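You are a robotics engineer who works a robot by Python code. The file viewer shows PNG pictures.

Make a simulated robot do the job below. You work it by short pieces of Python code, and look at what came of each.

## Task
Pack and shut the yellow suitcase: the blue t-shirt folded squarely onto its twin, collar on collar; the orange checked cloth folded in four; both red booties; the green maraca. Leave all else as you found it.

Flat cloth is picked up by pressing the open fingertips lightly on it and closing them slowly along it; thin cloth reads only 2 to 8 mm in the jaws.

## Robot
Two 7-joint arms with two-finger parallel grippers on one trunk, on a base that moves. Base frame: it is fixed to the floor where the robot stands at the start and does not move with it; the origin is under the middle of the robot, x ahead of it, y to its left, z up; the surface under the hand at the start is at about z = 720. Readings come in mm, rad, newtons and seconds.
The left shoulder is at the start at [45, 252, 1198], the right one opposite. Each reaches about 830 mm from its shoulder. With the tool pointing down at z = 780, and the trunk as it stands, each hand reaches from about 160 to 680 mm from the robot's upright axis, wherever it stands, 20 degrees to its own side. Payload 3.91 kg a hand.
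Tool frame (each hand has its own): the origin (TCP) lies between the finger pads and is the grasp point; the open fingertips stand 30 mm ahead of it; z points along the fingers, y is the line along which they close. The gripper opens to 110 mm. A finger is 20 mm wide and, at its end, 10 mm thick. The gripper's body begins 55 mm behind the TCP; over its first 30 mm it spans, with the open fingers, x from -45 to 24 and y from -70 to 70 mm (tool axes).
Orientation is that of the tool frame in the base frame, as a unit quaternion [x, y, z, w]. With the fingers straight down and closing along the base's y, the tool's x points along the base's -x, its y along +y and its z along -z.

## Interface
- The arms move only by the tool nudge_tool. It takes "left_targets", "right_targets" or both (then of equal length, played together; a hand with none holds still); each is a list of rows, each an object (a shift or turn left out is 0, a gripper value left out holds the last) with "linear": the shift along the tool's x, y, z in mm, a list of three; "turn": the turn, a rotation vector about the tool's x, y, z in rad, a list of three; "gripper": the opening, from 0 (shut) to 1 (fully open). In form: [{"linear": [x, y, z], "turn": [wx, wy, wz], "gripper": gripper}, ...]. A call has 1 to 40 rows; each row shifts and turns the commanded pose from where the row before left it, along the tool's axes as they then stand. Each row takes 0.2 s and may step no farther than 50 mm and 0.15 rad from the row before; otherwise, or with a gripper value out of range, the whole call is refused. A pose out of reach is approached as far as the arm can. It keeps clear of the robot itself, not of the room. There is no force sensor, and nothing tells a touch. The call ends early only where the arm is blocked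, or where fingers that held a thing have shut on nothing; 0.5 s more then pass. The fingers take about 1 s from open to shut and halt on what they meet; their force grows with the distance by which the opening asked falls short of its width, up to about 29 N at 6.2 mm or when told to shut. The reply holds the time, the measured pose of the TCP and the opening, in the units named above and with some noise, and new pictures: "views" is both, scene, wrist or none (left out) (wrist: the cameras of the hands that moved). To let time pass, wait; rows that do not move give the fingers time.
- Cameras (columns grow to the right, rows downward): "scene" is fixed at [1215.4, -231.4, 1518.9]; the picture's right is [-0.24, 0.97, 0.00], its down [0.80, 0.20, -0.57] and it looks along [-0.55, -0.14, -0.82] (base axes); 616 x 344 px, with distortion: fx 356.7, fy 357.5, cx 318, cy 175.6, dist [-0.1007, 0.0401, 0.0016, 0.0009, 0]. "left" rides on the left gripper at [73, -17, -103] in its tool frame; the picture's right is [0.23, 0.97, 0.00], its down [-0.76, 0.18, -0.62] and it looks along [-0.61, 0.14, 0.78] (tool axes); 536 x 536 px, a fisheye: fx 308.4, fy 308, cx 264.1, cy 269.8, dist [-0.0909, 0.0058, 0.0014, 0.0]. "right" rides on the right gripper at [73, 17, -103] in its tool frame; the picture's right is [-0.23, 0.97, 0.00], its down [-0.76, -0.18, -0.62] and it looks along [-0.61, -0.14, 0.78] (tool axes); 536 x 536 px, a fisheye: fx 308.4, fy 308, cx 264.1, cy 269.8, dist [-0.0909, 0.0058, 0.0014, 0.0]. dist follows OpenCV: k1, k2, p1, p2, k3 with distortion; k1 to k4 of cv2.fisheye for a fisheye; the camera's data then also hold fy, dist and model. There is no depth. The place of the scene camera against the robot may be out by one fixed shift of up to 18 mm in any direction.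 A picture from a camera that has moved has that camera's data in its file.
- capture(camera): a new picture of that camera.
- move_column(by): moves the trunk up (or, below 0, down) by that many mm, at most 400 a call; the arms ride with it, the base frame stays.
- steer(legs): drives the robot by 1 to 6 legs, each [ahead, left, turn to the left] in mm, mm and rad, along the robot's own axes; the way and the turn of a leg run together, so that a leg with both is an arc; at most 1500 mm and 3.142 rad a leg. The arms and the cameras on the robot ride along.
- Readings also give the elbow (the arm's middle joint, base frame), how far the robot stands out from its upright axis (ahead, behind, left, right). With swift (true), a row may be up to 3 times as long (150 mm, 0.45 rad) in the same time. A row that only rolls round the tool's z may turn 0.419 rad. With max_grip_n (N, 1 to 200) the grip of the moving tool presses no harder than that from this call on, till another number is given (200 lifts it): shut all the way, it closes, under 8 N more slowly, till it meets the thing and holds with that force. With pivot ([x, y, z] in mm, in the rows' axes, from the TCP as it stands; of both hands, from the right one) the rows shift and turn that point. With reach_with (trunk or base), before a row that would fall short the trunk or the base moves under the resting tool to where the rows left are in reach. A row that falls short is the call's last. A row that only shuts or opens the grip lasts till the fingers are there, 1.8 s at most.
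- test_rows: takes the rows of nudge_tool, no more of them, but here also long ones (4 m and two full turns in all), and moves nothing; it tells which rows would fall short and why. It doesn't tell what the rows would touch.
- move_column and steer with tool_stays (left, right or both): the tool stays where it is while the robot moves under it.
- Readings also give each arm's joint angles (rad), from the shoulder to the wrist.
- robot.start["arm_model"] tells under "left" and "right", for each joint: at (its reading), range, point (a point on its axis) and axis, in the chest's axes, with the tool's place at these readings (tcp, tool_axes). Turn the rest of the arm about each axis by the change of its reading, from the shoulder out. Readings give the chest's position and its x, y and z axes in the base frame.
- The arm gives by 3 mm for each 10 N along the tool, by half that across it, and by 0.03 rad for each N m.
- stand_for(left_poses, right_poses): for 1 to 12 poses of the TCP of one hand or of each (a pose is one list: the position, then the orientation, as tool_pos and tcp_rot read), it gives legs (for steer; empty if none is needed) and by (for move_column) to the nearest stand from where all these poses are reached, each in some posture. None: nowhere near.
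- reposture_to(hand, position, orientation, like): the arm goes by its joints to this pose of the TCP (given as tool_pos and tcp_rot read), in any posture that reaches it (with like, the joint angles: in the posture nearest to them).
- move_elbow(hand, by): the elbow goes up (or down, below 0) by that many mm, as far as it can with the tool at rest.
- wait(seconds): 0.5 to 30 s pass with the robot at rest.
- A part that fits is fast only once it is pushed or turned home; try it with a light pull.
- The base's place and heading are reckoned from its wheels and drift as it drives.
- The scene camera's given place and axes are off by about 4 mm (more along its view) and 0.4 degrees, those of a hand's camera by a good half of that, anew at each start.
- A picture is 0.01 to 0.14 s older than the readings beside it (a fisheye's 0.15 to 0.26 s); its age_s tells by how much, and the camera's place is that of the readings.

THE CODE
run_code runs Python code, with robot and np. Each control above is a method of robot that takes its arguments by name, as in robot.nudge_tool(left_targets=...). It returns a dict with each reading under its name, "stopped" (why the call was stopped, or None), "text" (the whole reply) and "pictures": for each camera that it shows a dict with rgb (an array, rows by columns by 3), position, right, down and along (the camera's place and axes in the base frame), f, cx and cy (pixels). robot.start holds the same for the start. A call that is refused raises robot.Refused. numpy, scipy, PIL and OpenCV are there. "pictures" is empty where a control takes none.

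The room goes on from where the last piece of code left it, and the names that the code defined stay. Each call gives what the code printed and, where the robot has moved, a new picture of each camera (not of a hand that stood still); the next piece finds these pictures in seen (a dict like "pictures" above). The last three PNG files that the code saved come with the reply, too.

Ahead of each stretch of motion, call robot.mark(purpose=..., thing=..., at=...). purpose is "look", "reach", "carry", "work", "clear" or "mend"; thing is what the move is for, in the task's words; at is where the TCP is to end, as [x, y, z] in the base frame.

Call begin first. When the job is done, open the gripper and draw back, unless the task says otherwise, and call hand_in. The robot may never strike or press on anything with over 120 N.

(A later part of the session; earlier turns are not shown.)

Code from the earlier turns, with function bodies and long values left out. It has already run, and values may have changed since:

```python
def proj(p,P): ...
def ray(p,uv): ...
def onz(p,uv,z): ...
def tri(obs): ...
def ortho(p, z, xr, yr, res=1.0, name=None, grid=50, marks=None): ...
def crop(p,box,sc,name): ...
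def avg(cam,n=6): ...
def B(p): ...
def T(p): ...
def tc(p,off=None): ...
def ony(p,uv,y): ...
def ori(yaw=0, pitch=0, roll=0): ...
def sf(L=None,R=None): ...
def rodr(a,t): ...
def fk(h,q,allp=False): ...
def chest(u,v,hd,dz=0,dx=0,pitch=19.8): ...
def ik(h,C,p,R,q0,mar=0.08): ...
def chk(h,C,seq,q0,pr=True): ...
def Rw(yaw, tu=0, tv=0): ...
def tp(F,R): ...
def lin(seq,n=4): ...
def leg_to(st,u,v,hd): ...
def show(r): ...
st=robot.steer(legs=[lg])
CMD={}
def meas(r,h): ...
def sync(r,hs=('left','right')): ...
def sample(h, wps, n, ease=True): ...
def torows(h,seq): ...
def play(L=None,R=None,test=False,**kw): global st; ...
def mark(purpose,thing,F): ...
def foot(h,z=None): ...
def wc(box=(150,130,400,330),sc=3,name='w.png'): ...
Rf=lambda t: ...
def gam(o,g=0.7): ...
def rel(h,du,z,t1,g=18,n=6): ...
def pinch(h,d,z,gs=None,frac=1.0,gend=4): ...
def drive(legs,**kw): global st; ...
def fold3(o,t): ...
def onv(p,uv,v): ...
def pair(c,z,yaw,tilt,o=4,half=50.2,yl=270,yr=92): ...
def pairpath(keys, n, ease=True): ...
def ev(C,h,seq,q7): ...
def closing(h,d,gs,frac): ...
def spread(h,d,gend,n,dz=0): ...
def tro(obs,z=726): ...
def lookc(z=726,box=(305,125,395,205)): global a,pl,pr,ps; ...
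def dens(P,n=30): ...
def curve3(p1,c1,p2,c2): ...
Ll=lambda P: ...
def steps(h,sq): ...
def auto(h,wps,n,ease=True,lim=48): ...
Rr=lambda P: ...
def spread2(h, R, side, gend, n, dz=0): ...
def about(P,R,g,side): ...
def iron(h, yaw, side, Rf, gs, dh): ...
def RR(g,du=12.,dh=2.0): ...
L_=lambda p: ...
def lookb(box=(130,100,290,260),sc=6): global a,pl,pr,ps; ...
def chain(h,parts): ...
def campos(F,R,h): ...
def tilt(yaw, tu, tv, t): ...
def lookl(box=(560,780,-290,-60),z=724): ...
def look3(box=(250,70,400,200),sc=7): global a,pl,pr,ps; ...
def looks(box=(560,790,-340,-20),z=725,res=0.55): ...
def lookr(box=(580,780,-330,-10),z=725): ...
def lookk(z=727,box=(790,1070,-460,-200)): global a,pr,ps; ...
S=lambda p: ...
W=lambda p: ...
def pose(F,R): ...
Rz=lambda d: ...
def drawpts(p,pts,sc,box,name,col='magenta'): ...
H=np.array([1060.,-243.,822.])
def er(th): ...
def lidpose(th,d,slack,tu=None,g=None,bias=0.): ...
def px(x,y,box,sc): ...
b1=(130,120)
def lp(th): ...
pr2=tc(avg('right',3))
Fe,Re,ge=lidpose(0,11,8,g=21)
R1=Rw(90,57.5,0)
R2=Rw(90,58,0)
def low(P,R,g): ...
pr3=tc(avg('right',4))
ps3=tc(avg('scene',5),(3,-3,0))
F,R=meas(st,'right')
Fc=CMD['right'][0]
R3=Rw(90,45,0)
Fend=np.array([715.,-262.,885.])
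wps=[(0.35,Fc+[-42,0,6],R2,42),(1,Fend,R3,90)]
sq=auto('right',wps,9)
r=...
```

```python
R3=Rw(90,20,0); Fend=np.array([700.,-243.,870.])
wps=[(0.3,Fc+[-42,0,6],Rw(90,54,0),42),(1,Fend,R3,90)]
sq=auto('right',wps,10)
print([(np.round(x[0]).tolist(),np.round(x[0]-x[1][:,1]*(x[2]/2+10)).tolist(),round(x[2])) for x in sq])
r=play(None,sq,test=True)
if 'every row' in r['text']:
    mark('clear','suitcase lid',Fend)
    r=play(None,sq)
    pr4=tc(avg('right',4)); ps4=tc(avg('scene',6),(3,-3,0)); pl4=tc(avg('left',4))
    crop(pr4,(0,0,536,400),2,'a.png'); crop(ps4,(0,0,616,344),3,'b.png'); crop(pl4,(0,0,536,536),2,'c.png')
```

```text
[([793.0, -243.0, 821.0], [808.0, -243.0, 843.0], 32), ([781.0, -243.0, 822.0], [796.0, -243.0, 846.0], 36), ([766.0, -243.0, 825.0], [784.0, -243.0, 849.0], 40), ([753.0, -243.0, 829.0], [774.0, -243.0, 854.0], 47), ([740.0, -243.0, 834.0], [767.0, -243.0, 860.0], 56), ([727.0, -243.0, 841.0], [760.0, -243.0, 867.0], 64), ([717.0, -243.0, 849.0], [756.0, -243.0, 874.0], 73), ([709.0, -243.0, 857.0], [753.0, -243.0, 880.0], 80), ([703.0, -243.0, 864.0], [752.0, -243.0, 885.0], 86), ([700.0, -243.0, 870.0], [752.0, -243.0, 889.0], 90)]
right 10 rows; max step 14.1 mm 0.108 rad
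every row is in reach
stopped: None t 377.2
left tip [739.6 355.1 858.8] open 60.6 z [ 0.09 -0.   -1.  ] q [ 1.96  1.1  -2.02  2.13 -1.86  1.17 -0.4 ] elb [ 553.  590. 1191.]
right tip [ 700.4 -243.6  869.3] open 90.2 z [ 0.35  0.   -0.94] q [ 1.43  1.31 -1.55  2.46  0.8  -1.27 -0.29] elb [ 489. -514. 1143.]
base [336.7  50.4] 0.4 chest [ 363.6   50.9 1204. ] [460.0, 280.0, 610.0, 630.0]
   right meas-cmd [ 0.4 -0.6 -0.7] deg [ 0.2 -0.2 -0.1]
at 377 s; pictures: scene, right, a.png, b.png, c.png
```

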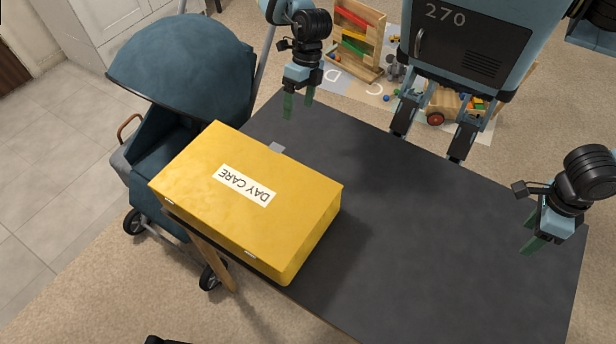

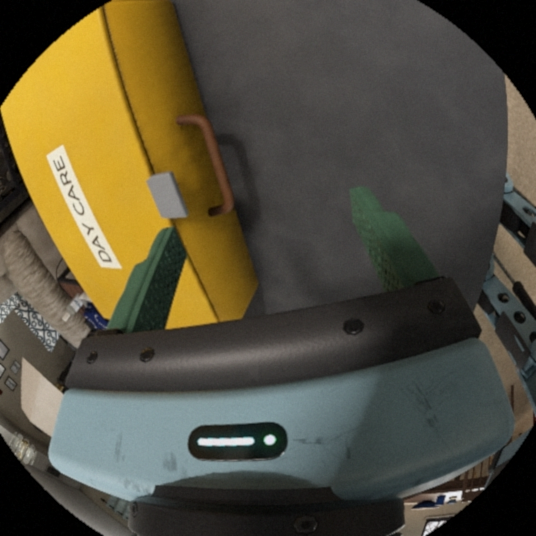

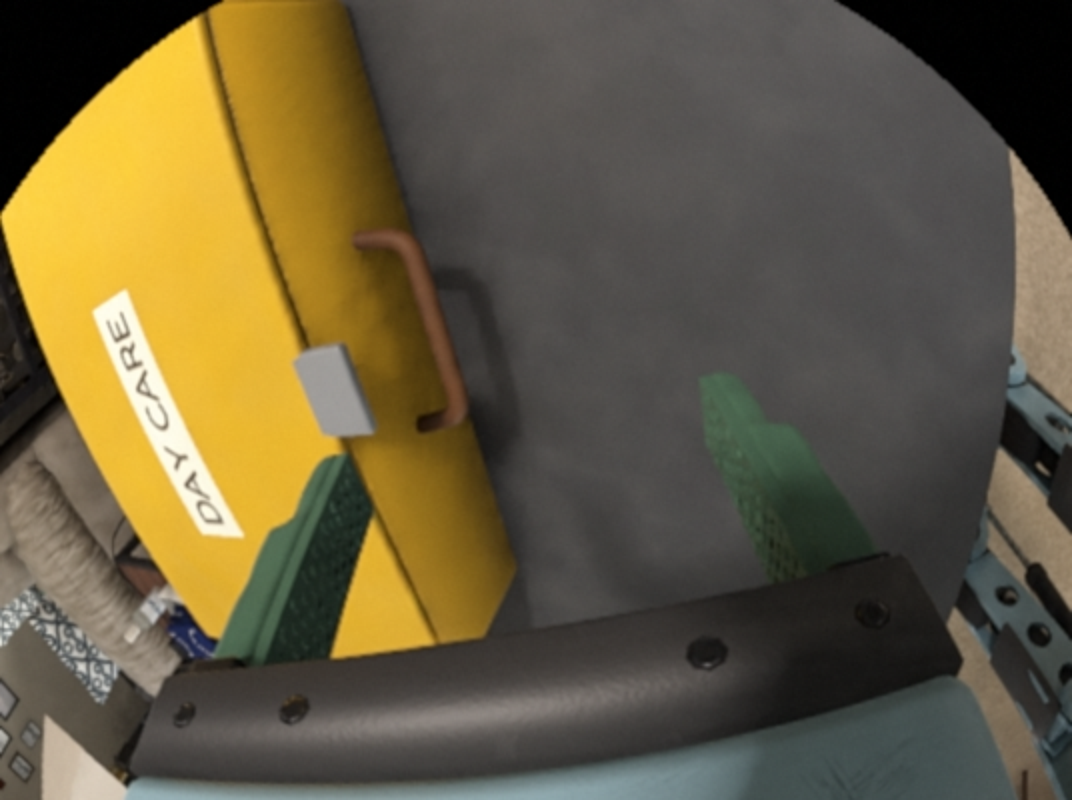

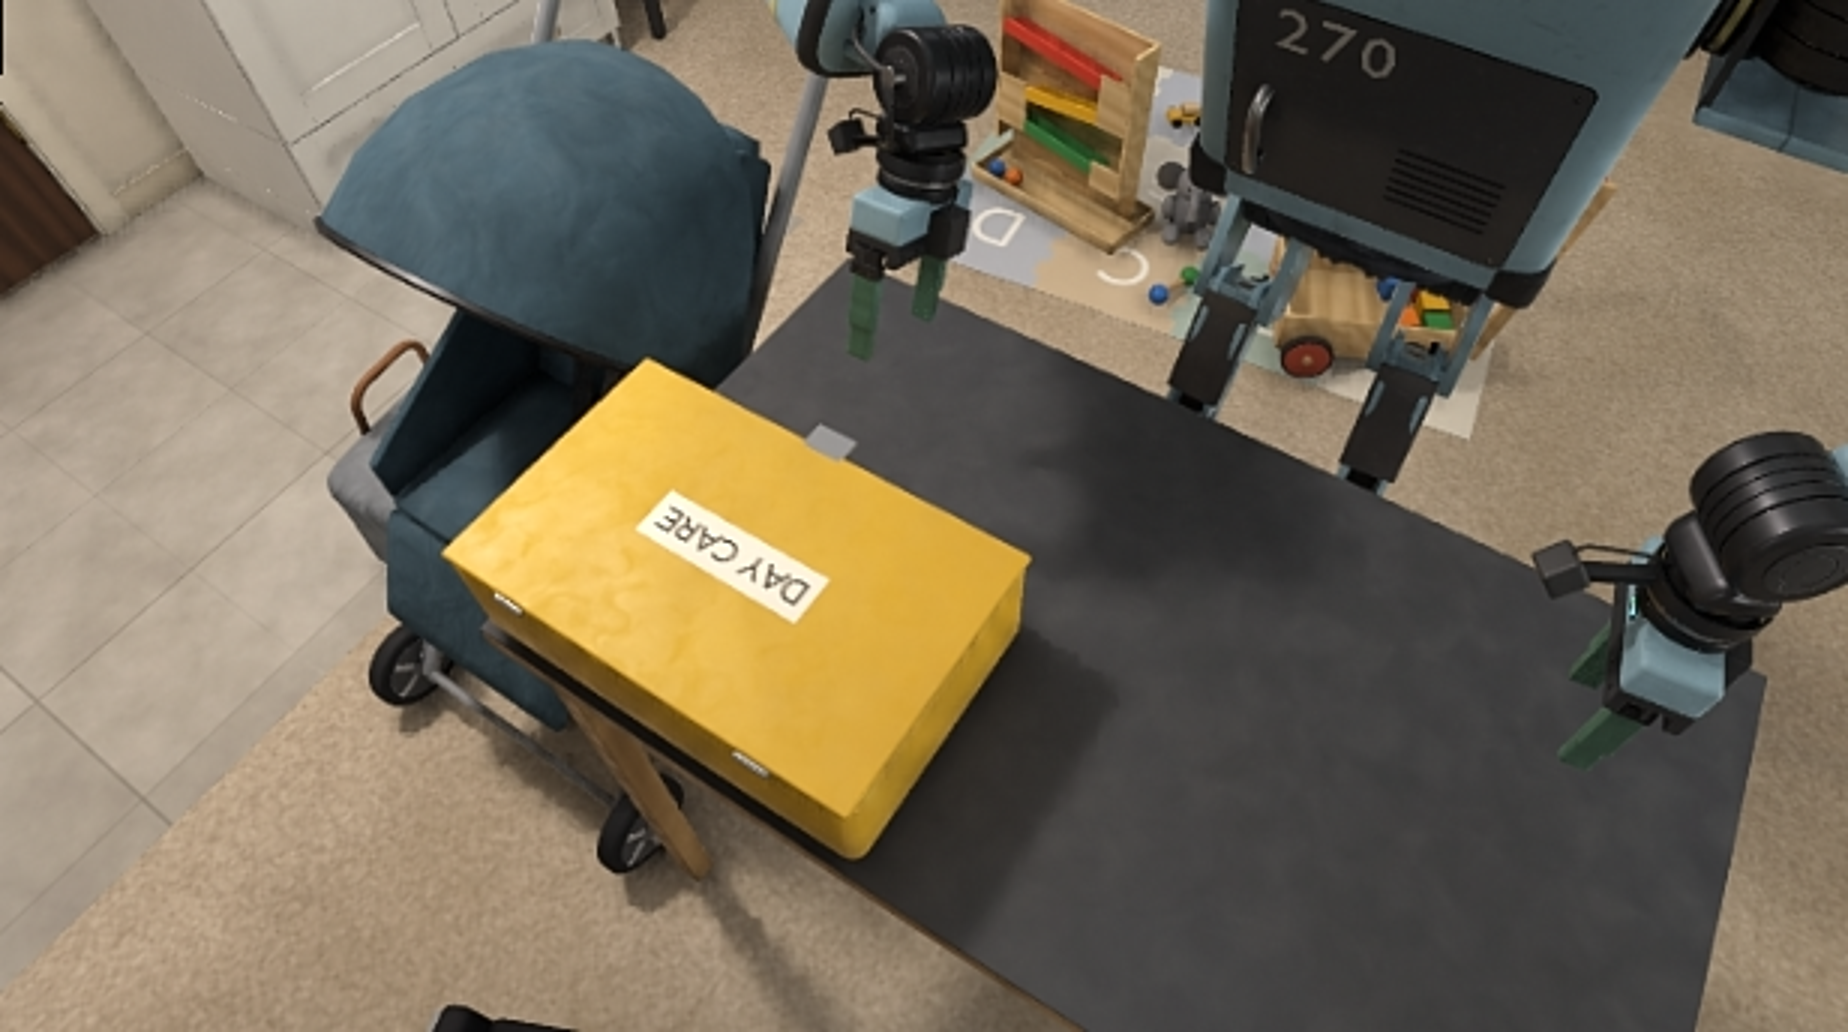

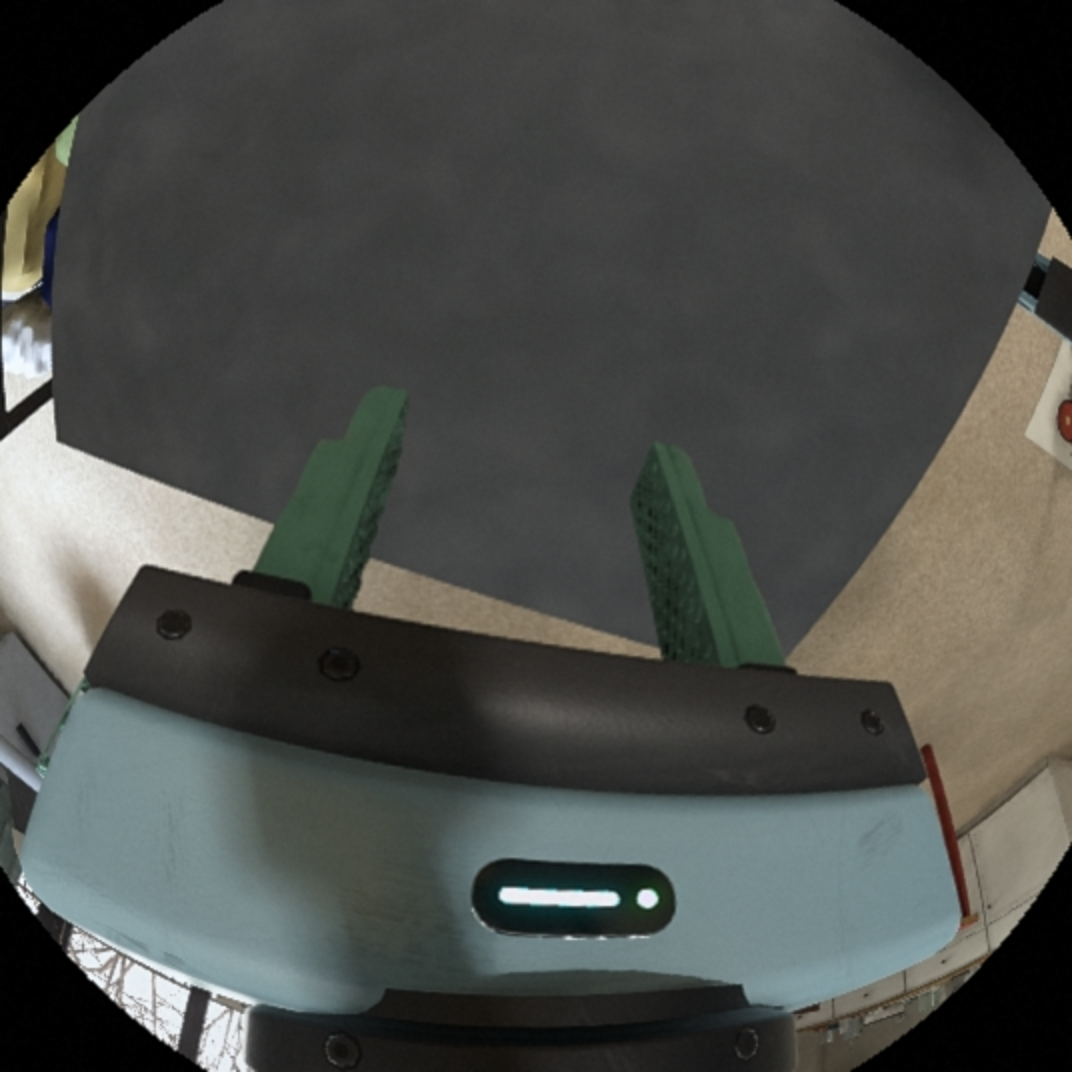

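Request:
hand_in()

```text
Handed in.
```

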